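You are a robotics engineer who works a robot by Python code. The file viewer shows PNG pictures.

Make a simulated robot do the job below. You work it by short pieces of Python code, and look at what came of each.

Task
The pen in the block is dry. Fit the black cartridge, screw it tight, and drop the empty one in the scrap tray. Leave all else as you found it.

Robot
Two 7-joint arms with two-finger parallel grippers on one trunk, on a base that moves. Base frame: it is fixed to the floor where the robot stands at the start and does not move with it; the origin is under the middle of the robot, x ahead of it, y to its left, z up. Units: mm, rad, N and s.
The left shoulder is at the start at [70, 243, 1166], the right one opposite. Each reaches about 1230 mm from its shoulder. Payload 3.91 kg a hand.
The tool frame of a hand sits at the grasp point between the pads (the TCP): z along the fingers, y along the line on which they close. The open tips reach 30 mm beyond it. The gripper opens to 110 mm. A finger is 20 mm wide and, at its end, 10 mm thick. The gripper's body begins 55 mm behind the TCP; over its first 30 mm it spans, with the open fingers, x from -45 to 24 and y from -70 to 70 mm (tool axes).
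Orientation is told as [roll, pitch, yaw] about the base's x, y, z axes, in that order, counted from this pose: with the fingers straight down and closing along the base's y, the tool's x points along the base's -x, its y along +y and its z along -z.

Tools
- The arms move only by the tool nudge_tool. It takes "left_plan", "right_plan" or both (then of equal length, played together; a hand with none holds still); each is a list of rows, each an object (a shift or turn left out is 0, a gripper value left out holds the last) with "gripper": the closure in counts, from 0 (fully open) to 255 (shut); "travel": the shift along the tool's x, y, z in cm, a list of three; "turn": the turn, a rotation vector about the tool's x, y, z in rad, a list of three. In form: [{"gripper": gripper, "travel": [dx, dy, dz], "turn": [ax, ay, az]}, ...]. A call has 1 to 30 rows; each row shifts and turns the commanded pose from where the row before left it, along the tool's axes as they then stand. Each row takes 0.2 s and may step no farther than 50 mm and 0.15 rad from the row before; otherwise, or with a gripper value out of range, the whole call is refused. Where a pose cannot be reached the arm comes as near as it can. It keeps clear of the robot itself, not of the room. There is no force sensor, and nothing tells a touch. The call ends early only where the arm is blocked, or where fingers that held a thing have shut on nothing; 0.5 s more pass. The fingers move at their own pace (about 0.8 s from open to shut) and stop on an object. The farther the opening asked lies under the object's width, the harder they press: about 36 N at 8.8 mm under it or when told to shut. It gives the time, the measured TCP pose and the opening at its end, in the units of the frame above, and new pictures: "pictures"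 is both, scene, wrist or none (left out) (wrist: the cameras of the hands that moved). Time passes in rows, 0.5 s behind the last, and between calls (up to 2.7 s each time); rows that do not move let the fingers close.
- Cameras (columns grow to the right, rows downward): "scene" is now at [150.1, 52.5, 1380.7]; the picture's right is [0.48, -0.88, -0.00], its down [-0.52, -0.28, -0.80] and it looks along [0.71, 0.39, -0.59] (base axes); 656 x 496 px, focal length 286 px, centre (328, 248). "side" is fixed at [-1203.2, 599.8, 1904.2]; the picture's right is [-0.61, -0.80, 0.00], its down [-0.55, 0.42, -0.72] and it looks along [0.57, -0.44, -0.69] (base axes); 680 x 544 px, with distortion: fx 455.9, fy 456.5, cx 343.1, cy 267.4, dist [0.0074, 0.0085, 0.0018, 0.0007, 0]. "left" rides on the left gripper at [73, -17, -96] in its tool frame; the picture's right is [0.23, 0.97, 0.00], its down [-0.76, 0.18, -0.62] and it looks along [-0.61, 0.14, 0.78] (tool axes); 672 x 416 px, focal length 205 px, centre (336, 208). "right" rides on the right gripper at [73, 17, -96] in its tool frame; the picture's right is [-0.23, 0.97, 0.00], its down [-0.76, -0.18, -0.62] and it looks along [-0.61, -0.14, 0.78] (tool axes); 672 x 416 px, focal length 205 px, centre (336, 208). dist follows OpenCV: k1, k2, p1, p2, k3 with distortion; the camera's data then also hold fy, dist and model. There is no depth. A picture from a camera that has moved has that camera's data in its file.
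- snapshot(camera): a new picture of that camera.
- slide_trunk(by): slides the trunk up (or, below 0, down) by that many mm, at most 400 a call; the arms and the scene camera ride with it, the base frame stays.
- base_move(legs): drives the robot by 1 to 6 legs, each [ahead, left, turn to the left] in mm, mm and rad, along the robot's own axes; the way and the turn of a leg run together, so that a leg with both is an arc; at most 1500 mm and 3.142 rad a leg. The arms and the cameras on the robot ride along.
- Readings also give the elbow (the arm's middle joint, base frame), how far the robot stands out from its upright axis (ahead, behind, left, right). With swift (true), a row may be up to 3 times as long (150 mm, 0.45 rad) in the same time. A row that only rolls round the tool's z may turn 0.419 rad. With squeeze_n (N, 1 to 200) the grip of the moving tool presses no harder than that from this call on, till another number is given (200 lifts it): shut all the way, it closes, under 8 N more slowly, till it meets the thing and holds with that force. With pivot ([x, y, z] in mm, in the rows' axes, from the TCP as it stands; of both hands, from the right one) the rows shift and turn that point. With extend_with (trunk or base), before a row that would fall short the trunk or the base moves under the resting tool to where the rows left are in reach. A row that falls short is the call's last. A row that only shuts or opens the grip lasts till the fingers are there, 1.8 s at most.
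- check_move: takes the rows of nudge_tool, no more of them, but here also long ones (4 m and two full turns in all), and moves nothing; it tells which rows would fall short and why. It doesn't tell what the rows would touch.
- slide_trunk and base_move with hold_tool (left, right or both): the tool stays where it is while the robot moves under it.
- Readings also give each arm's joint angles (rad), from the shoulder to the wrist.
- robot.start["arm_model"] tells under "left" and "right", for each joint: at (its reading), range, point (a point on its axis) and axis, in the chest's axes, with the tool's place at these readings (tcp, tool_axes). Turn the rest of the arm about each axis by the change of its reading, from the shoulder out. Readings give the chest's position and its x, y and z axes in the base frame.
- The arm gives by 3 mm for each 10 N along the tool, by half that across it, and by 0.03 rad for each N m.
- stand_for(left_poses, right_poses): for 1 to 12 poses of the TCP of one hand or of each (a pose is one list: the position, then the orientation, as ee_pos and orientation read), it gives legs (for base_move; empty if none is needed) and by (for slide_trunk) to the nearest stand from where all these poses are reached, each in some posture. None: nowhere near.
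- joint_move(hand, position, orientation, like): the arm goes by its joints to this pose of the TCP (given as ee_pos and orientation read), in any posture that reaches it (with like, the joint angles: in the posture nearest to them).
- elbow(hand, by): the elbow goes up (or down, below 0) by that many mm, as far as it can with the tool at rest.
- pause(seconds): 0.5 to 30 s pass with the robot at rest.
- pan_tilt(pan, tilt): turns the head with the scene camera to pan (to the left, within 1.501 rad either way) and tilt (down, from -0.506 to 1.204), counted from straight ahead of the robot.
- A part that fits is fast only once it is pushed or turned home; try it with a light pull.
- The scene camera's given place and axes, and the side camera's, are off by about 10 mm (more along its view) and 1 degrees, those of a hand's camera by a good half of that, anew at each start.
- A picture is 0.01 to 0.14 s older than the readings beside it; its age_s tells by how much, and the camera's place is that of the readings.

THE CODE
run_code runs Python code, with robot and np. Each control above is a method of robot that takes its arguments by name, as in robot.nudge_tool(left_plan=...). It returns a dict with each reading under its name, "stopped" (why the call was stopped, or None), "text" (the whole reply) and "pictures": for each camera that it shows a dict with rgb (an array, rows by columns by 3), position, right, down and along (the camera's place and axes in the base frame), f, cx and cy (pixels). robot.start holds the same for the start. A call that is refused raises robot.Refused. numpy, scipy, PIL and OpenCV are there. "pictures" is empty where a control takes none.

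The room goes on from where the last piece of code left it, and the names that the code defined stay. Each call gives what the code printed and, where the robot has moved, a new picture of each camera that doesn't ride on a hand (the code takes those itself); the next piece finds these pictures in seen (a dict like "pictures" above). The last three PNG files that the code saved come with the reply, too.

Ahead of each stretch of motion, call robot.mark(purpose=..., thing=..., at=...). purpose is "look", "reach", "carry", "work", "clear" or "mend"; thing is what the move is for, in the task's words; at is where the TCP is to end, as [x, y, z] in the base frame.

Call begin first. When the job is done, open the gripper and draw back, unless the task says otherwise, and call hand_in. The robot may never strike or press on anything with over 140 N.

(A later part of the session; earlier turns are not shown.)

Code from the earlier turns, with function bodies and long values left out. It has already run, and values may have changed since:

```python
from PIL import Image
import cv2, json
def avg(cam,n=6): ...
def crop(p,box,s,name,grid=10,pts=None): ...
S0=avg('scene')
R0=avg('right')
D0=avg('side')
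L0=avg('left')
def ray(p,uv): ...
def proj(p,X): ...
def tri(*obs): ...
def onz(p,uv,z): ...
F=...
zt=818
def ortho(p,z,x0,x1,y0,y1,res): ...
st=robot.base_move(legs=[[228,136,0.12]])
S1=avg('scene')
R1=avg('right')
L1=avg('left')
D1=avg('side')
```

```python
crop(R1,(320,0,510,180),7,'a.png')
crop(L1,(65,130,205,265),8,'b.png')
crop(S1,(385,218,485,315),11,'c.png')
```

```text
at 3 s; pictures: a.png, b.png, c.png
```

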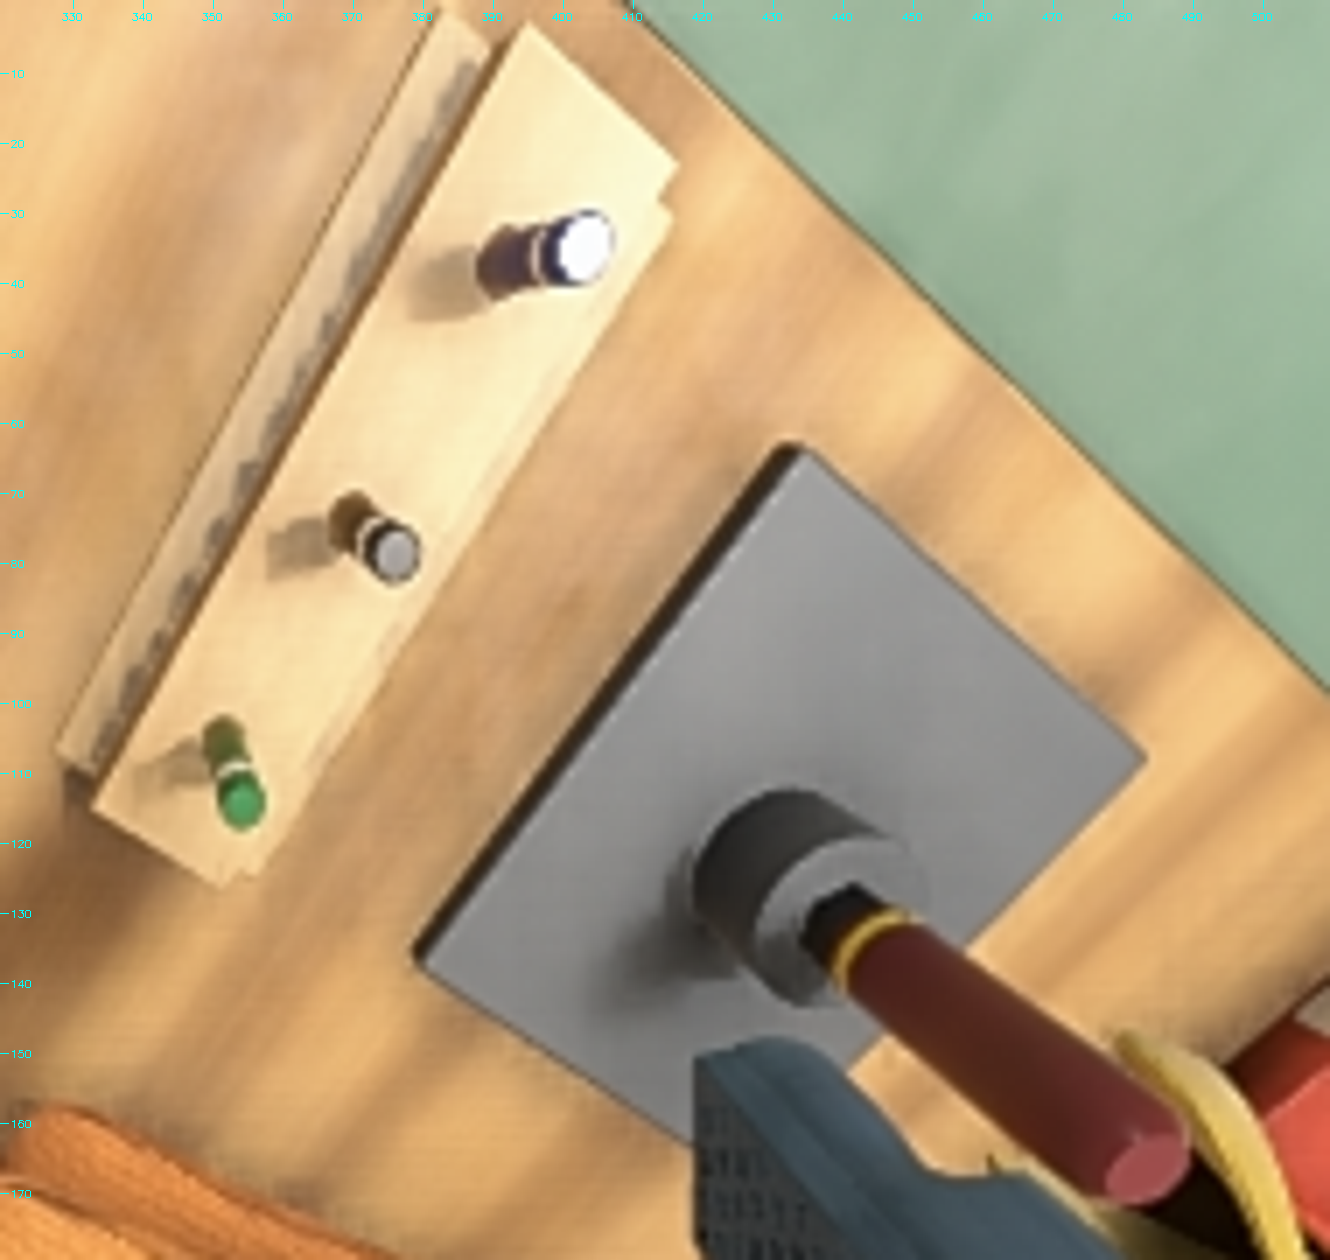

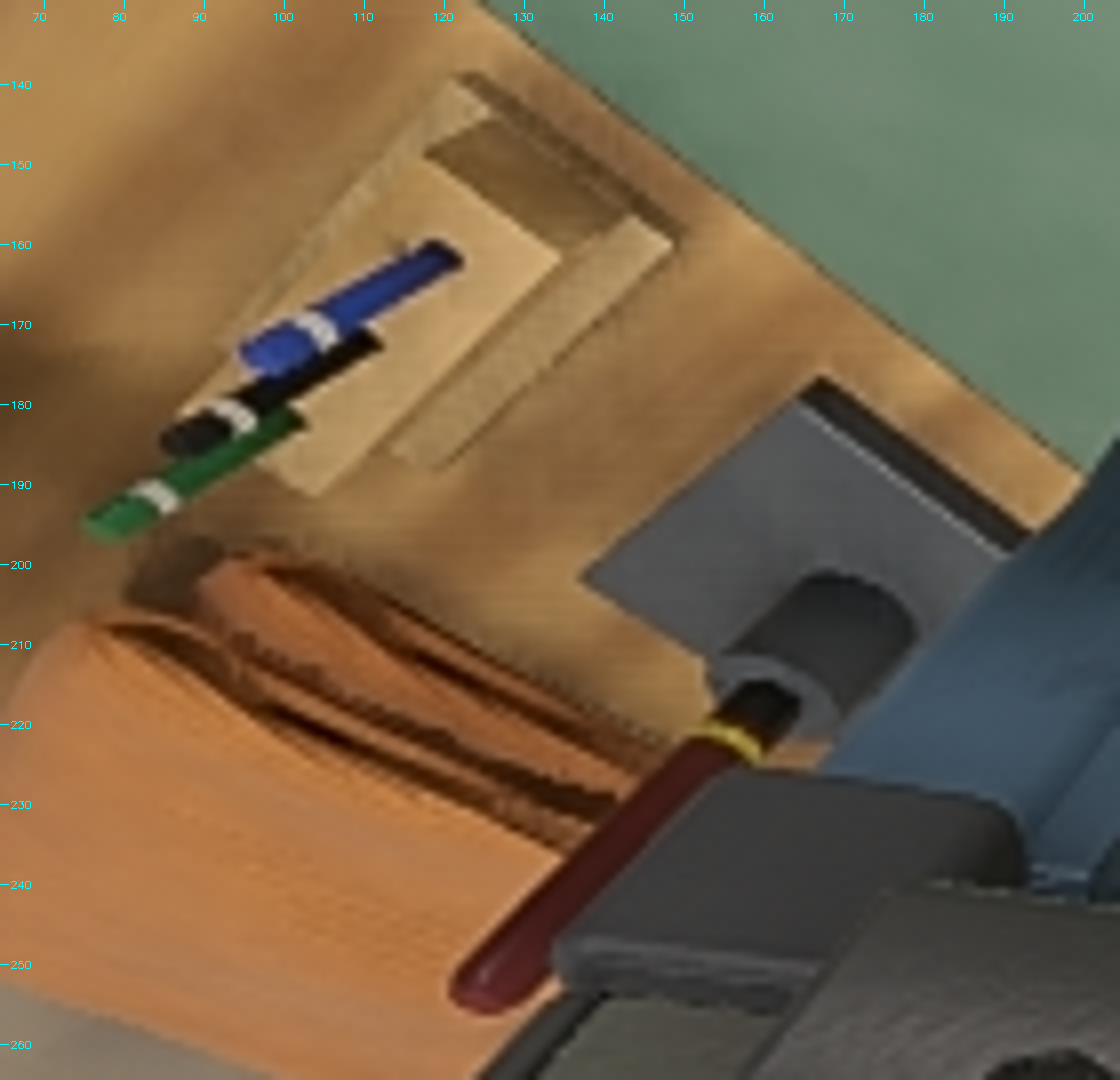

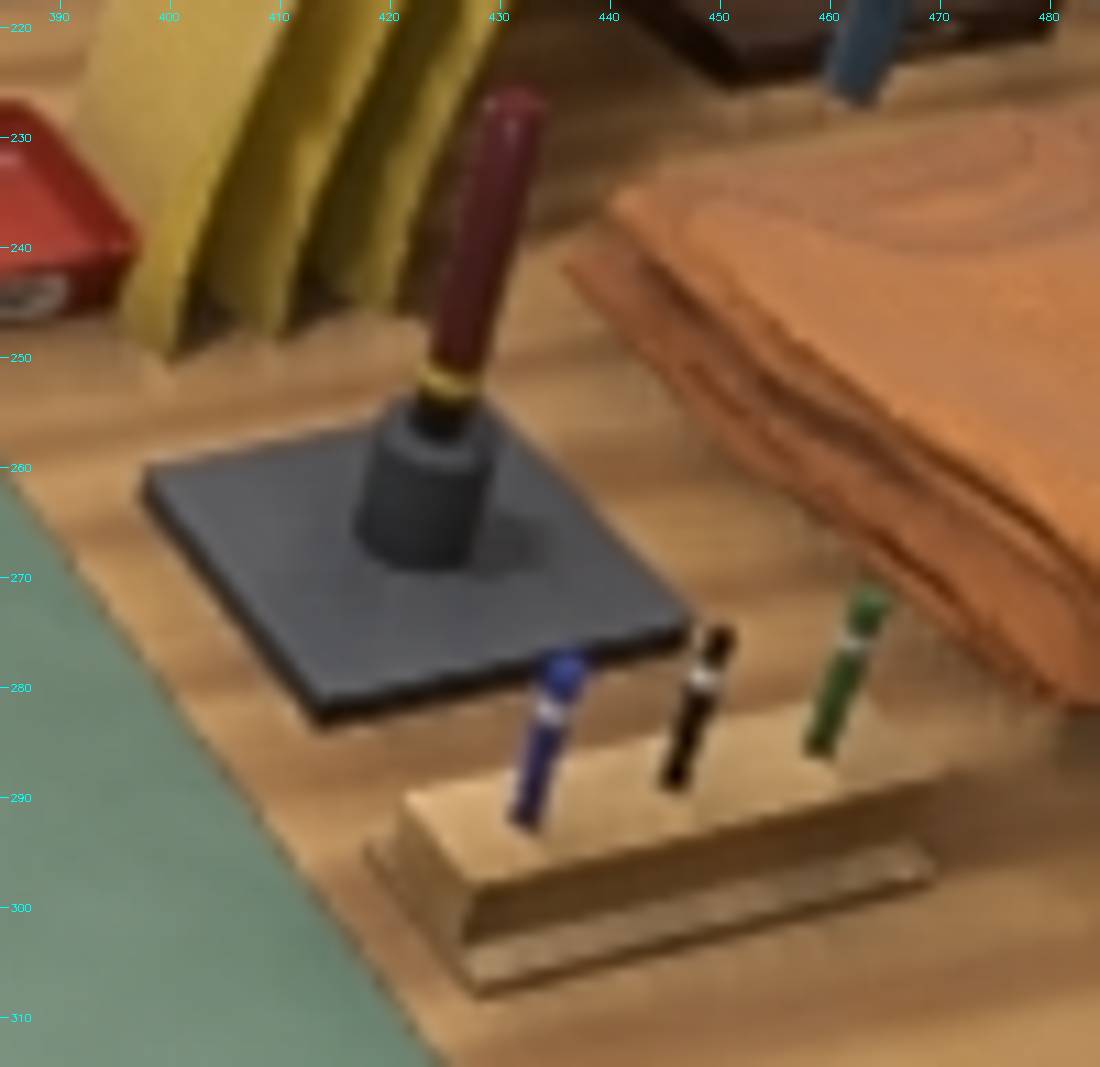

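```python
from scipy.spatial.transform import Rotation as Rot
from scipy.optimize import least_squares
OBS=[]
def add(p,cam,box,s,d,grp=None,w=1):
    for k,(X,Y) in d.items(): OBS.append((p,cam,k,np.array([box[0]+X/s-.5,box[1]+Y/s-.5]),grp,w))
add(R1,'right',(320,0),7,dict(pentop=(1145,1168),blue=(585,246),black=(396,554),green=(242,803),pFL=(805,450),pBL=(1147,759),pFR=(423,965),rFL=(528,22),rBL=(680,164),rFR=(92,806),rBR=(220,889),sock=(843,920)))
add(L1,'left',(65,130),8,dict(pentop=(482,997),blue=(258,360),black=(180,441),green=(102,527),pFL=(797,400),pFR=(580,578),rFL=(423,154),rBL=(560,259),rBR=(313,496),sock=(772,697)))
add(S1,'scene',(385,218),11,dict(pentop=(518,101),blue=(567,658),black=(719,632),green=(871,598),pFL=(320,706),pBL=(143,468),pFR=(697,616),rFL=(483,882),rBL=(405,794),rFR=(945,774),sock=(436,430)))
add(R0,'right',(472,110),6,dict(pentop=(1103,872),blue=(697,372),black=(516,509),green=(362,624),pBL=(850,441),pBR=(482,689),rFL=(567,182),rBL=(645,231),sock=(672,594)),'start')
add(S0,'scene',(310,165),10,dict(pentop=(620,187),blue=(660,528),black=(762,513),green=(863,490),pFL=(525,622),pBL=(402,497),pFR=(778,556),rFL=(610,697),rBL=(567,655),rFR=(921,617),sock=(594,432)),'start')
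def corr(p,e):
    R=np.stack([p['right'],p['down'],p['along']],1); U,_,V=np.linalg.svd(R);R=U@V
    q=dict(p); q['position']=p['position']+R@e[:3]; R2=R@Rot.from_rotvec(e[3:6]).as_matrix()
    q['right'],q['down'],q['along']=R2.T; q['cx']=p['cx']-.5;q['cy']=p['cy']-.5
    return q
CAMS=['left','right','scene']; E={c:np.zeros(6) for c in CAMS}; PT={}
def BA(verbose=True,extra=None):
    names=sorted({o[2] for o in OBS}); views=[]
    for o in OBS:
        if not any(o[0] is v for v in views): views.append(o[0])
    vi=[[i for i,v in enumerate(views) if v is o[0]][0] for o in OBS]
    vinfo={i:o for i,o in zip(vi,OBS)}
    X0=[PT[n] if n in PT else tri(*[(o[0],o[3]) for o in OBS if o[2]==n])[0] for n in names]
    nv=len(views)
    def un(x): return {c:x[6*i:6*i+6] for i,c in enumerate(CAMS)}, x[18:18+6*nv].reshape(nv,6), dict(zip(names,x[18+6*nv:].reshape(-1,3)))
    def res(x):
        e,ve,X=un(x); cv=[corr(v,e[vinfo[i][1]]+ve[i]) for i,v in enumerate(views)]
        r=[(proj(cv[i],X[o[2]])-o[3])/0.4*o[5] for i,o in zip(vi,OBS)]
        for c in CAMS: r.append(e[c]/(np.array([7,7,12,.012,.012,.012])*(1 if c=='scene' else .55)))
        for i in range(nv): r.append(ve[i]/(np.array([.4,.4,.4,.0015,.0015,.0015])*(4 if vinfo[i][4]=='start' else 1)))
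        r.append((X['pentop']-X['sock'])[:2]/1.0)
        for g in (['pFL','pBL','pFR','pBR'],['rFL','rBL','rFR','rBR'],['blue','black','green']):
            z=np.array([X[k][2] for k in g]); r.append((z-z.mean())/.3)
        if extra: r+=extra(e,X)
        return np.concatenate(r)
    s=least_squares(res,np.concatenate([np.zeros(18+6*nv),np.ravel(X0)]),x_scale='jac')
    e,ve,X=un(s.x); E.update(e);PT.update(X)
    sd=un(np.sqrt(np.diag(np.linalg.inv(s.jac.T@s.jac))))
    if verbose:
        rr=s.fun[:2*len(OBS)].reshape(-1,2)*.4
        print('rms',rr.std(),[(vi[i],OBS[i][2],rr[i].round(1).tolist()) for i in range(len(OBS)) if np.abs(rr[i]).max()>.9])
        for c in CAMS: print(c,e[c][:3],np.degrees(e[c][3:]),'sd',sd[0][c][:3])
        for n in names: print(n,X[n],sd[2][n])
BA()
C=lambda p,c:corr(p,E[c])
s0,s1=C(S0,'scene'),C(S1,'scene')
for a,b in [((361,122),(422,146)),((370.5,121.5),(434.5,146)),((380,121.5),(446.5,145.5)),((354,118),(411.5,138)),((353,207.7),(400,250)),((360.5,206),(410,248))]: print(tri((s0,a),(s1,b)))
crop(D1,(0,30,140,190),7,'a.png')
crop(S0,(335,105,400,215),10,'b.png')
crop(S1,(380,125,460,260),8,'c.png')
```

```text
rms 0.22158567392700068 []
left [ 0.05 -0.28 -4.78] [-0.24  0.08  0.01] sd [3.1  2.96 4.46]
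right [-0.45 -0.63  0.95] [ 0.24 -0.11  0.19] sd [3.11 3.   4.69]
scene [ 1.87 -2.01 15.45] [ 0.7  -0.45 -0.39] sd [4.45 4.58 5.44]
black [989.4  296.92 899.4 ] [4.1  3.15 4.53]
blue [957.6  321.13 899.68] [3.99 3.08 4.52]
green [1021.17  272.68  899.56] [4.23 3.23 4.53]
pBL [1049.76  457.07  833.38] [4.49 3.27 4.95]
pBR [1137.21  391.49  833.35] [5.14 3.53 4.95]
pFL [989.71 379.35 833.22] [4.19 3.11 4.93]
pFR [1075.5   313.5   833.46] [4.61 3.31 4.94]
pentop [1062.47  386.49  970.54] [4.36 3.05 4.41]
rBL [949.16 346.47 851.66] [4.02 3.08 4.72]
rBR [1048.75  269.88  851.56] [4.44 3.36 4.74]
rFL [931.   322.53 851.51] [3.97 3.1  4.71]
rFR [1030.55  246.38  851.58] [4.35 3.38 4.73]
sock [1061.99  385.68  870.79] [4.43 3.12 4.77]
(array([1195.01,  495.27, 1133.21]), [[-0.1, 0.1], [0.1, -0.2]])
(array([1212.8 ,  465.69, 1134.38]), [[-0.2, 0.2], [0.2, -0.3]])
(array([1258.  ,  445.21, 1128.36]), [[-0.1, 0.1], [0.1, -0.2]])
(array([1276.91,  560.37, 1126.61]), [[0.1, -0.1], [-0.1, 0.1]])
(array([1121.27,  477.01,  820.89]), [[-0.5, 0.2], [0.7, -0.3]])
(array([1148.56,  455.07,  822.08]), [[-0.3, 0.2], [0.4, -0.2]])
at 3 s; pictures: a.png, b.png, c.png
```

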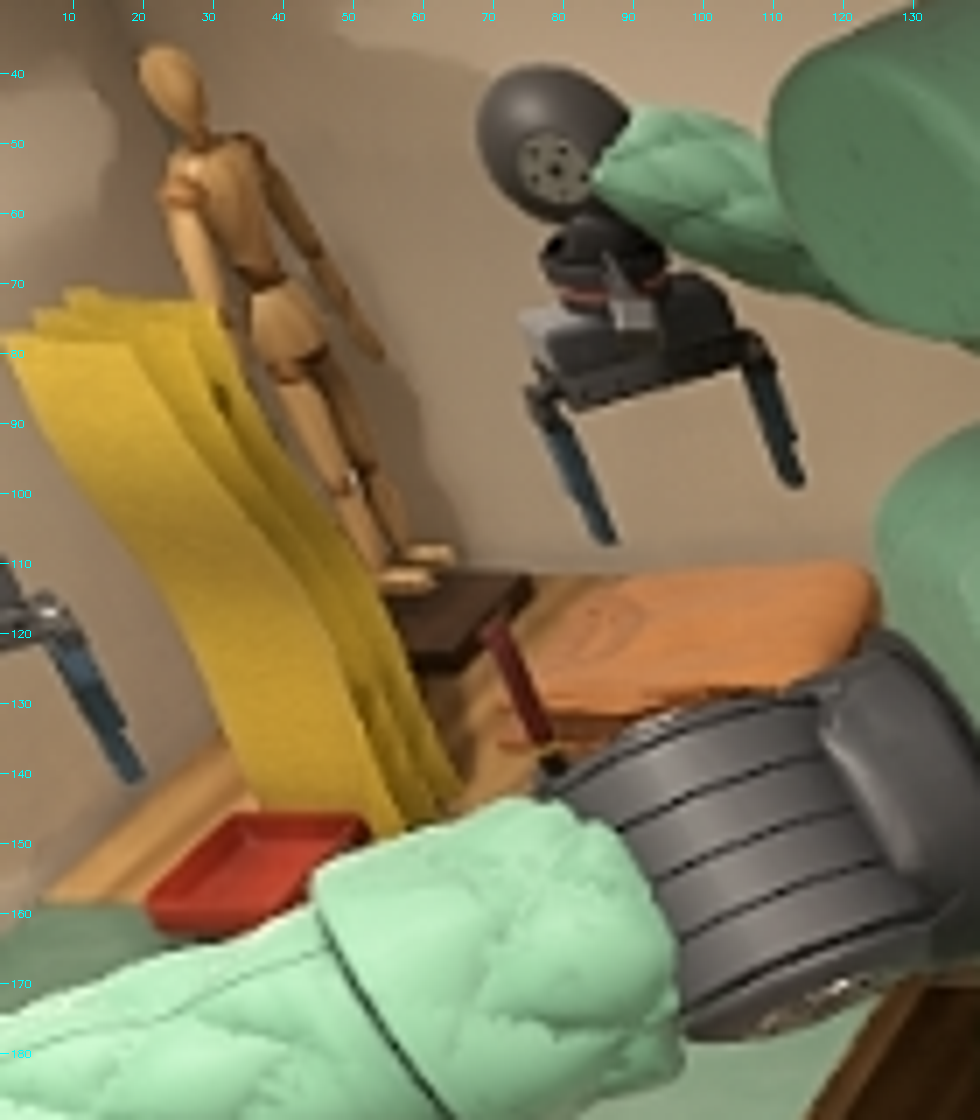

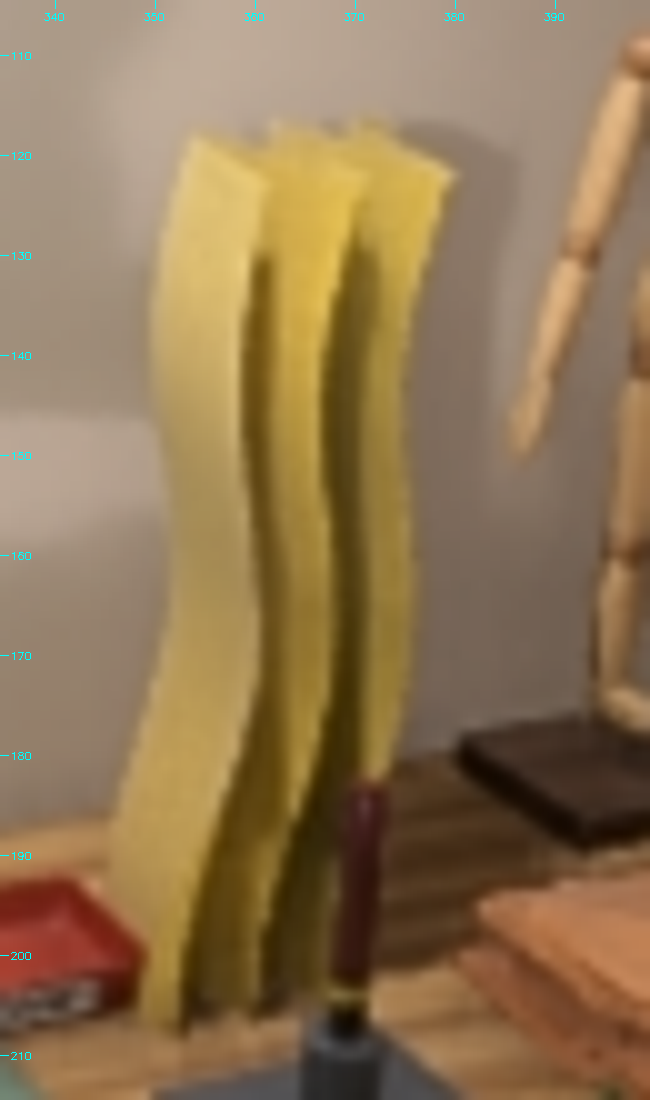

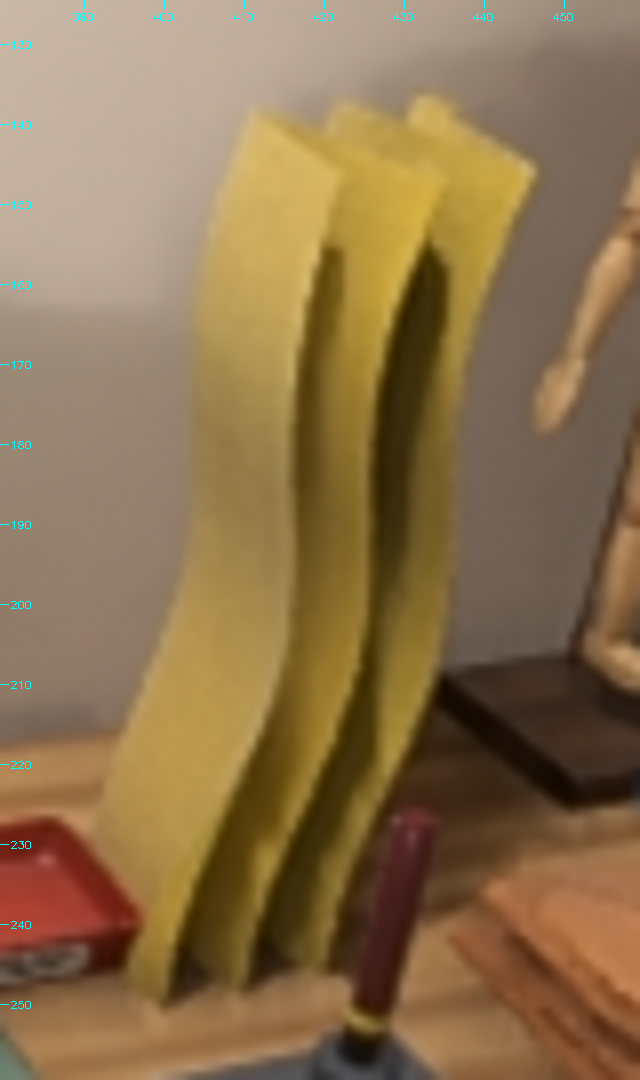

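```python
RD=np.diag([-1.,1,-1])
def Rof(o): return Rot.from_euler('xyz',o).as_matrix()@RD
def cnt(w): return float(np.clip(round(255*(1-w/110)),0,255))
def pose(h,s=None):
    s=s or st; return np.array(s[h+'_ee_pos'],float),np.array(s[h+'_orientation'],float)
def rows_from(ps,os_,gs=None):
    rows=[]
    for i in range(1,len(ps)):
        Ra,Rb=Rof(os_[i-1]),Rof(os_[i])
        r={'travel':(Ra.T@(np.array(ps[i])-ps[i-1])/10).tolist(),'turn':Rot.from_matrix(Ra.T@Rb).as_rotvec().tolist()}
        if gs is not None and gs[i-1] is not None: r['gripper']=int(cnt(gs[i-1]))
        rows.append(r)
    return rows
def line(h,p1,o1=None,n=None,g=None,start=None,step=35,ease=True):
    p0,o0=start if start is not None else pose(h)
    p1=np.array(p1,float); o1=o0 if o1 is None else np.array(o1,float)
    if n is None: n=int(max(2,np.ceil(1.3*max(np.linalg.norm(p1-p0)/step,np.linalg.norm(o1-o0)/.14))))
    t=np.linspace(0,1,n+1)
    if ease: t=.5*t+.5*(3*t**2-2*t**3)
    return rows_from([p0+(p1-p0)*u for u in t],[o0+(o1-o0)*u for u in t],[g]*n)
def show(s,hs=('left','right')):
    print('t',s['t'],'stopped',s['stopped'],'chest',s['chest position'],s['robot x, y, heading'])
    for h in hs: print(h,s[h+'_ee_pos'],s[h+'_orientation'],s[h+'_grip_width'],s[h+'_joint angles'],s[h+'_elbow'])
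rows=line('right',[1062,386,1015],[0,0,-1.6],g=40)
print(len(rows)); c=robot.check_move(right_plan=rows+[{'travel':[0,0,5.5]},{'turn':[0,0,-2.7]},{'turn':[0,0,-2.7]}]); print(c['text'])
```

```text
16
every row is in reach
at 3 s; pictures: scene, side
```

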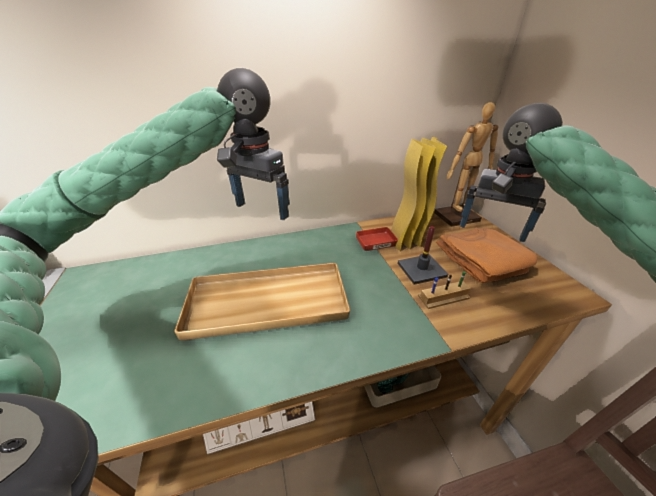

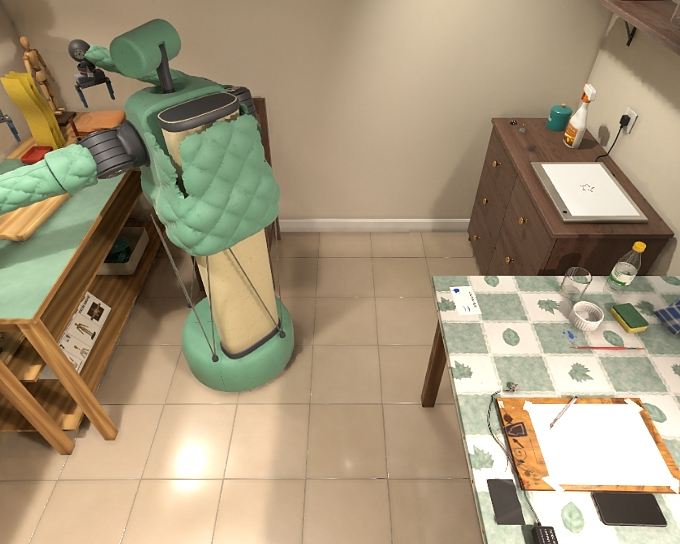

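```python
robot.mark(purpose='reach',thing='pen barrel',at=[1062,386,1015])
st=robot.nudge_tool(right_plan=rows); show(st); st2=st
R2=avg('right');L2=avg('left');S2=avg('scene')
crop(R2,(0,0,672,416),2,'b.png',grid=50,pts=[proj(C(R2,'right'),x) for x in PT.values()])
crop(S2,(360,90,560,315),5,'a.png',grid=20,pts=[proj(C(S2,'scene'),x) for x in PT.values()])
```

```text
t 7.3 stopped None chest [226.0, 156.2, 1165.5] [220.9, 149.8, 0.12]
left [732.8, 666.9, 1101.9] [-0.002, 0.002, 0.121] 109.8 [0.927, 1.269, -0.532, 2.176, 1.651, -2.011, 0.827] [359.2, 928.0, 1085.3]
right [1061.8, 385.7, 1017.2] [0.003, -0.001, -1.602] 39.7 [1.449, 0.159, -1.281, 1.312, 1.372, -1.791, 2.833] [855.2, -69.7, 1108.2]
at 7 s; pictures: scene, side, b.png, a.png
```

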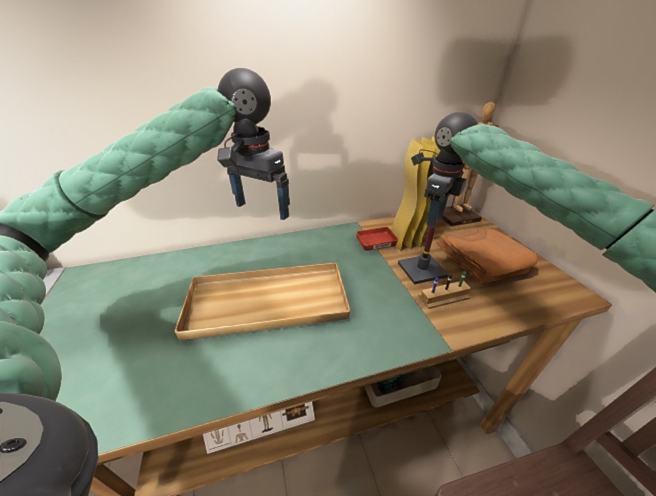

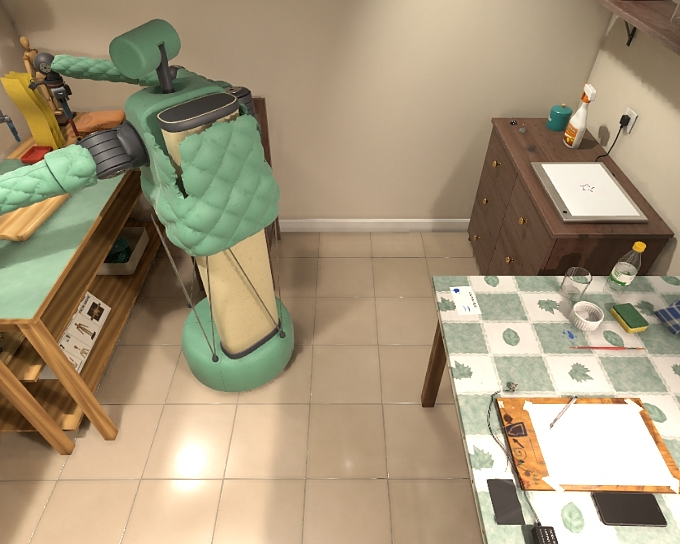

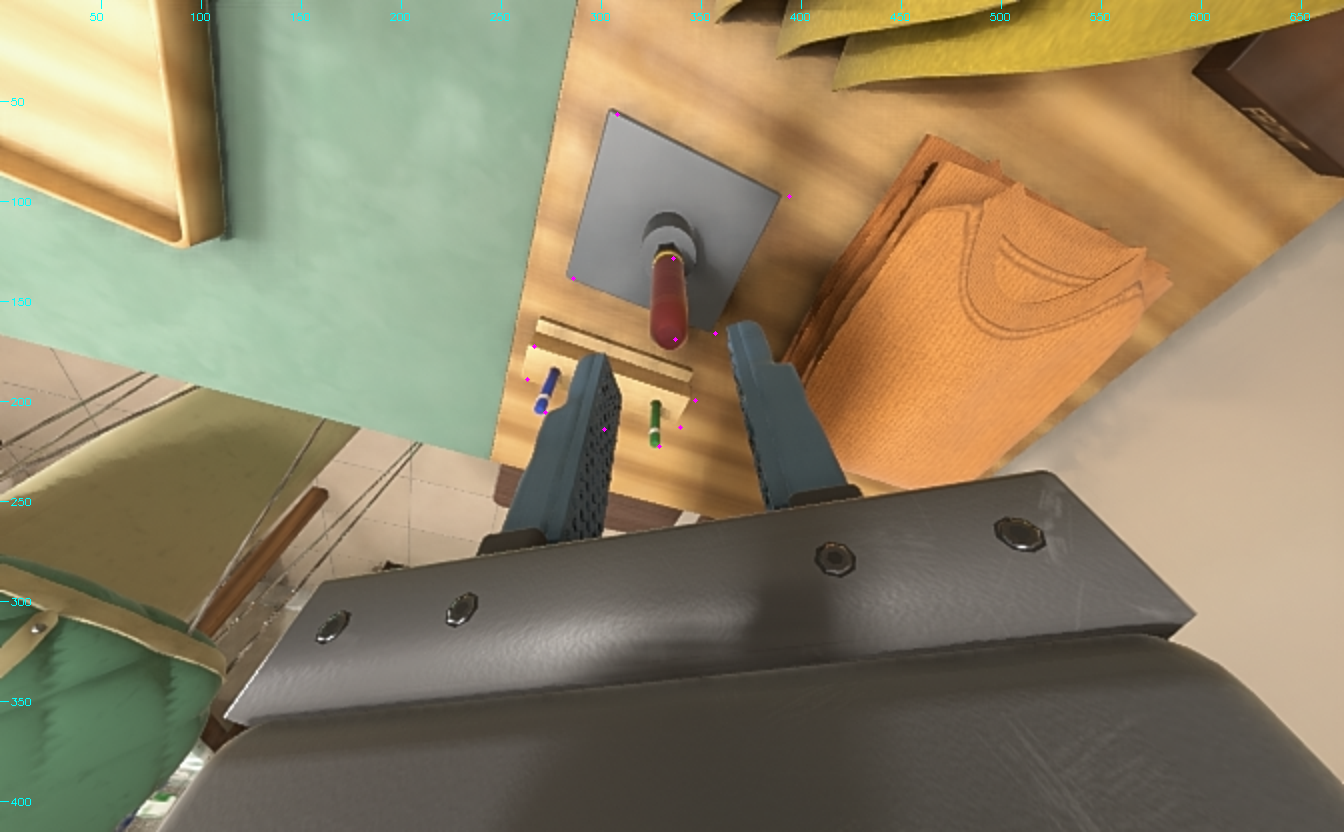

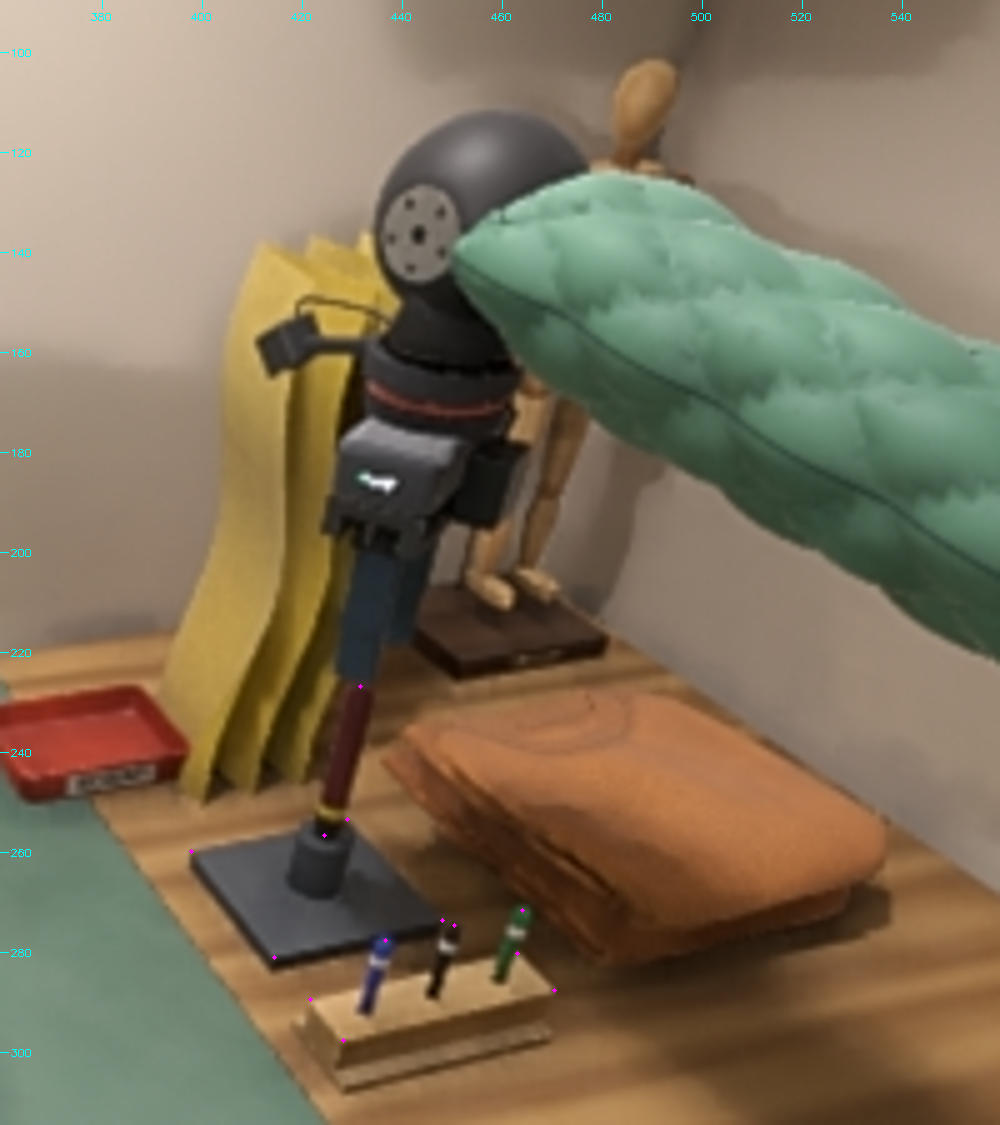

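```python
crop(R2,(250,45,410,235),7,'a.png')
crop(L2,(40,130,205,330),6,'b.png')
crop(R2,(260,140,440,290),7,'c.png')
print(R2['position'],R2['along'])
```

```text
[1080.4  458.6 1113.1] [-0.16 -0.6  -0.78]
at 7 s; pictures: a.png, b.png, c.png
```

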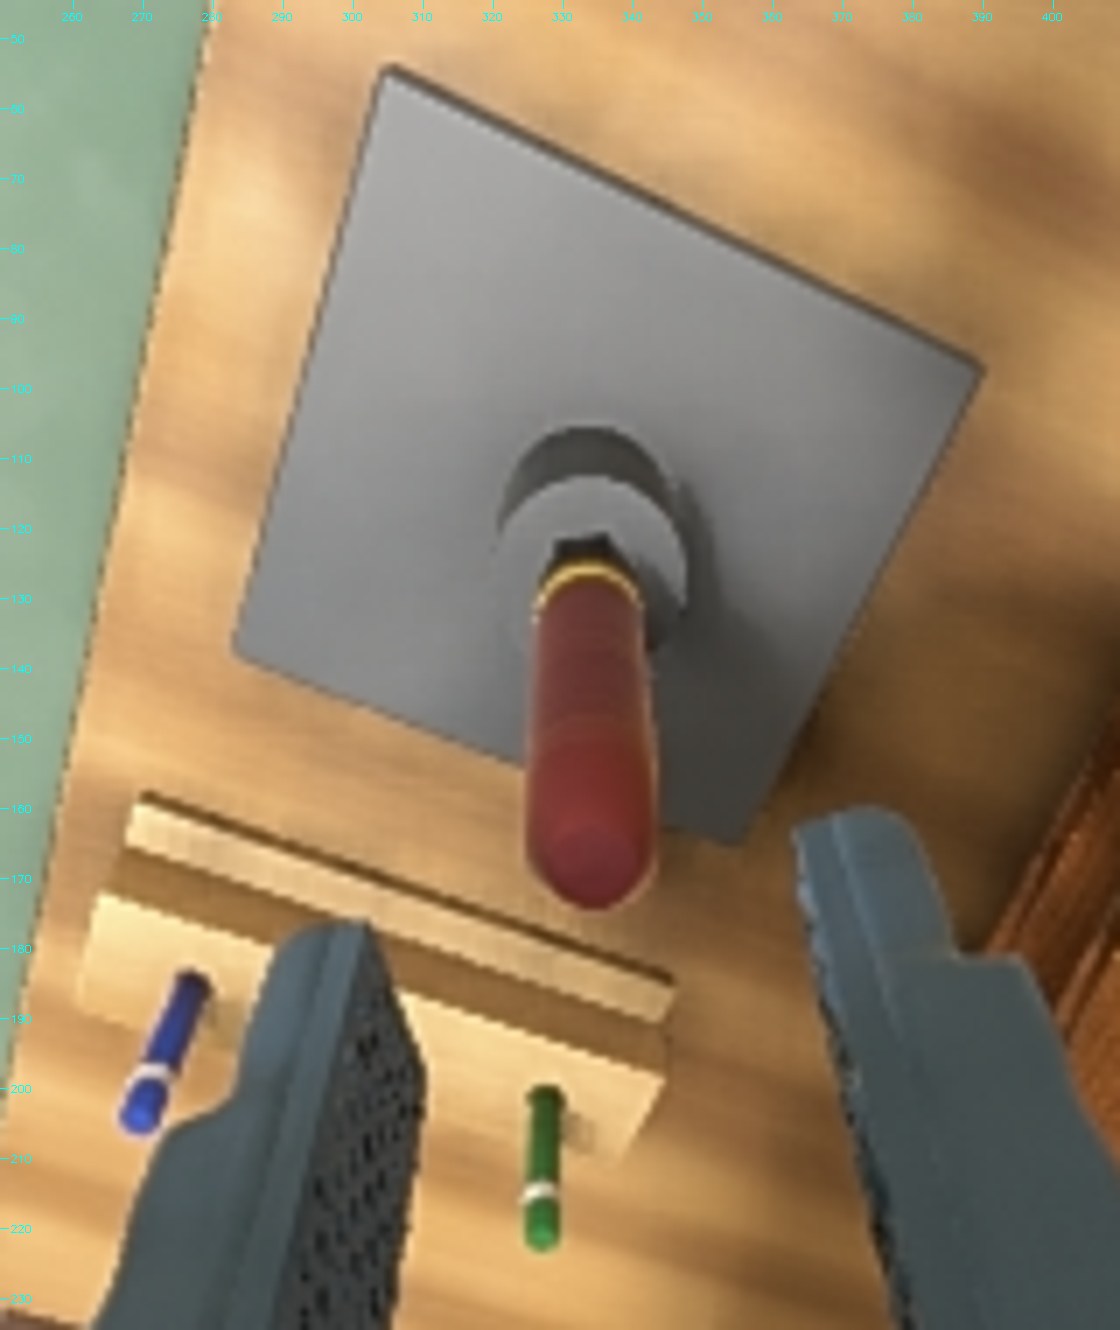

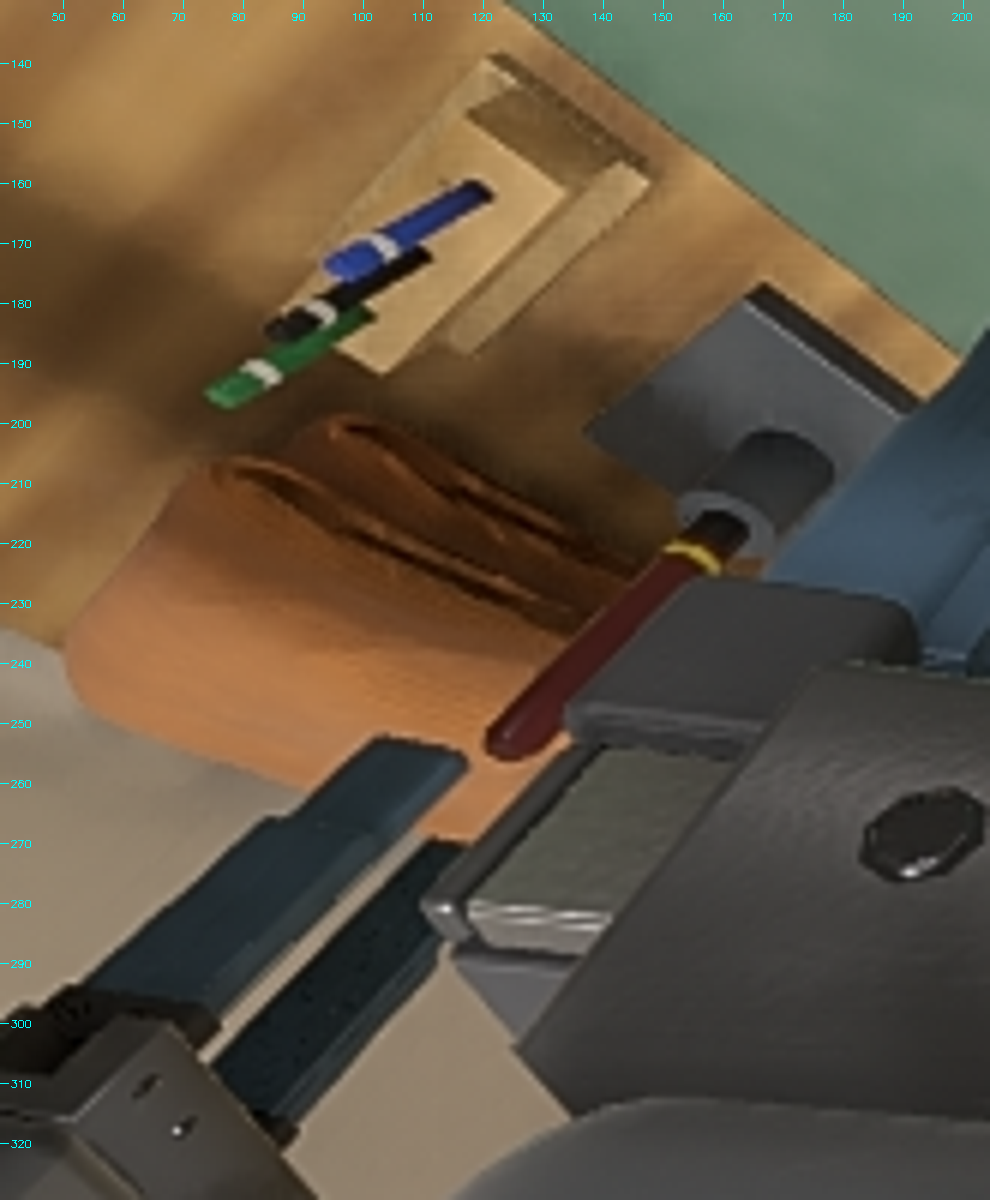

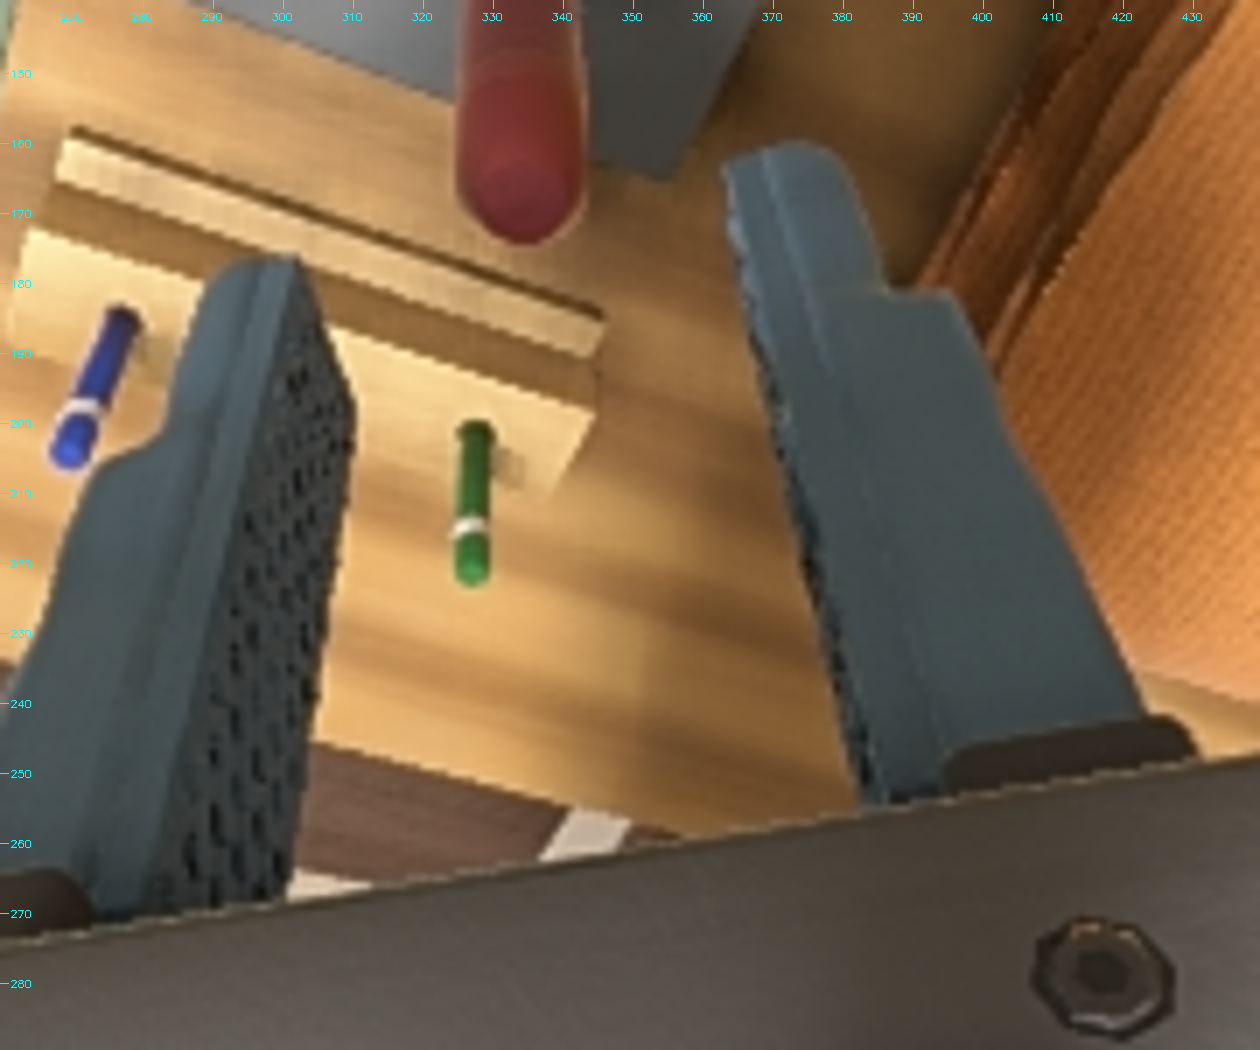

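```python
add(R2,'right',(250,45),7,dict(pentop=(594,866),blue=(140,1116),green=(542,1234),pFL=(231,653),pBL=(384,72),pBR=(984,374),pFR=(739,847),rFL=(75,1010),rBL=(99,892),rBR=(667,1080),rFR=(619,1165),sock=(590,572)))
BA()
def intool(p,h,s):
    P_,o=pose(h,s);R=Rof(o);q=dict(p);q['position']=R.T@(p['position']-P_)
    for k in('right','down','along'):q[k]=R.T@p[k]
    return q
TC={'right':intool(R2,'right',st2),'left':intool(L2,'left',st2)}
print(TC['right']['position'],TC['left']['position'])
FING=[('right',[10,-19.85,30],(260+297/7-.5,140+257/7-.5)),('right',[-10,-19.85,30],(260+357/7-.5,140+405/7-.5)),('right',[10,19.85,30],(260+723/7-.5,140+163/7-.5)),('right',[10,55,30],(418.5,150.5)),('right',[10,-55,30],(254.7,186.7)),('right',[-10,-55,30],(266,205))]
for h,X,uv in FING: print(X,proj(C(TC[h],h),X)-uv)
```

```text
rms 0.26918504125622095 []
left [ 0.62  0.05 -4.7 ] [-0.44  0.12  0.06] sd [2.65 2.78 3.56]
right [ 0.22 -0.38  0.18] [0.2  0.21 0.38] sd [0.92 2.31 2.97]
scene [ 1.25 -0.27 17.35] [ 0.99 -0.48 -0.32] sd [4.15 4.5  4.92]
black [989.33 299.17 900.44] [0.82 0.69 3.68]
blue [957.58 323.56 900.64] [0.9  0.75 3.67]
green [1021.16  275.05  900.48] [0.74 0.66 3.69]
pBL [1049.04  458.92  836.07] [0.87 1.   3.87]
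pBR [1134.63  392.18  836.07] [0.79 0.81 3.86]
pFL [989.18 381.68 835.83] [0.89 0.82 3.85]
pFR [1074.97  315.83  836.07] [0.71 0.69 3.87]
pentop [1062.18  388.12  972.33] [0.65 0.72 3.63]
rBL [948.97 348.86 853.16] [0.96 0.82 3.75]
rBR [1048.47  272.32  853.02] [0.74 0.73 3.78]
rFL [930.85 324.87 853.  ] [1.   0.83 3.75]
rFR [1030.83  249.4   852.78] [0.8  0.77 3.77]
sock [1062.12  388.24  872.22] [0.71 0.74 3.79]
[ 73.35  16.6  -95.92] [ 73.27 -17.1  -97.02]
[10, -19.85, 30] [ 1.83 -1.5 ]
[-10, -19.85, 30] [1.88 0.2 ]
[10, 19.85, 30] [-2.34 -0.39]
[10, 55, 30] [-3.94  0.13]
[10, -55, 30] [ 2.39 -1.84]
[-10, -55, 30] [3.   1.23]
at 7 s; pictures: none, as the robot has not moved
```

```python
r1=C(R1,'right')
for uv in [(571,92),(606,130),(522,188),(490,155)]: print(onz(r1,uv,846))
s1=C(S1,'scene')
for uv in [(355.5,232),(386,227),(398,239),(364,245.5)]: print(onz(s1,uv,846))
def camat(h,p,o):
    q=C(TC[h],h);R=Rof(o);q['position']=np.array(p)+R@q['position']
    for k in('right','down','along'):q[k]=R@q[k]
    return q
for p,y in [((975,590,930),.12),((955,565,925),.4),((935,540,920),.7)]:
    q=camat('left',p,[0,0,y]); print(p,y,proj(q,[[1062,388,886],[1062,388,896],[1062,388,950]]).round(0).tolist())
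    print(robot.check_move(left_plan=line('left',p,[0,0,y]))['text'])
```

```text
[1039.61  560.55  846.  ]
[1097.5   640.66  846.  ]
[1189.25  564.24  846.  ]
[1118.72  486.38  846.  ]
[1095.66  636.98  846.  ]
[1186.3   567.52  846.  ]
[1140.97  501.2   846.  ]
[1043.01  573.    846.  ]
(975, 590, 930) 0.12 [[69.0, 184.0], [56.0, 191.0], [-42.0, 243.0]]
every row is in reach
(955, 565, 925) 0.4 [[46.0, 151.0], [30.0, 158.0], [-103.0, 208.0]]
every row is in reach
(935, 540, 920) 0.7 [[18.0, 111.0], [-3.0, 116.0], [-192.0, 157.0]]
every row is in reach
at 7 s; pictures: scene, side
```

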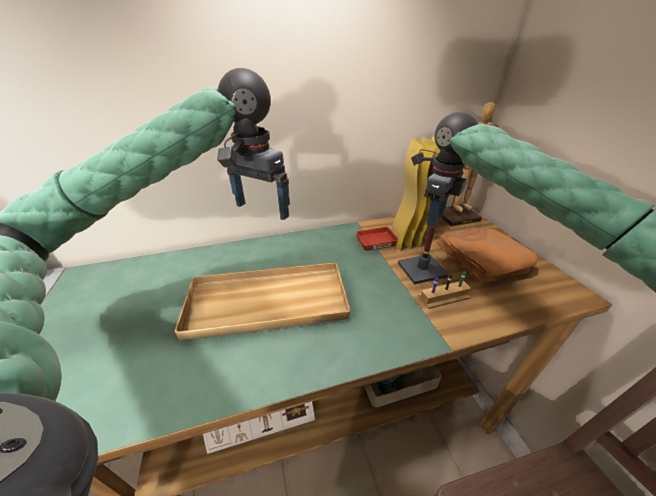

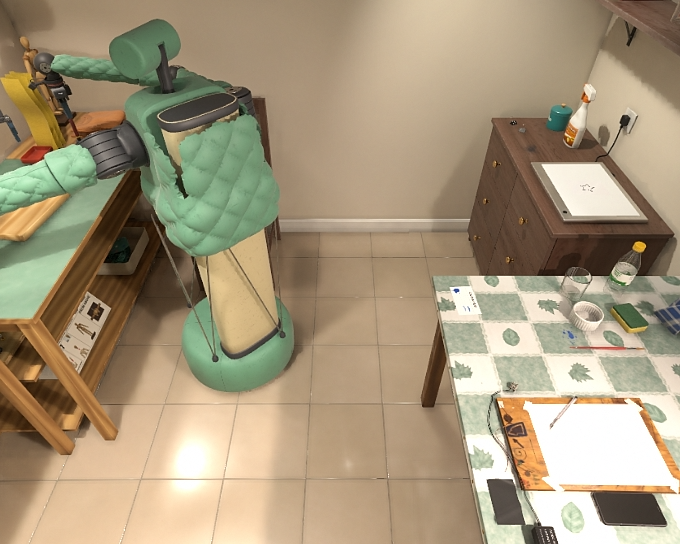

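```python
robot.mark(purpose='reach',thing='pen barrel',at=[1062,388,957])
st=robot.nudge_tool(right_plan=line('right',[1062.1,387.9,957],[0,0,-1.65],n=10,g=28),left_plan=line('left',[935,565,960],[0,0,.12],n=10,g=26)); show(st); st3=st
R3=avg('right');L3=avg('left')
crop(R3,(240,0,440,280),4,'a.png',pts=[proj(C(R3,'right'),x) for x in PT.values()])
crop(L3,(0,60,260,330),5,'b.png',pts=[proj(C(L3,'left'),x) for x in PT.values()])
```

```text
t 10.4 stopped None chest [231.1, 154.7, 1164.1] [220.9, 149.8, 0.12]
left [933.7, 565.1, 963.1] [-0.002, 0.003, 0.118] 25.5 [1.18, 0.939, -1.063, 1.857, 1.391, -1.808, 0.836] [529.7, 852.6, 1051.3]
right [1060.9, 386.4, 958.4] [-0.002, 0.002, -1.646] 28.0 [1.396, 0.164, -1.314, 1.318, 1.339, -1.733, 2.876] [852.3, -71.7, 1080.6]
at 10 s; pictures: scene, side, a.png, b.png
```

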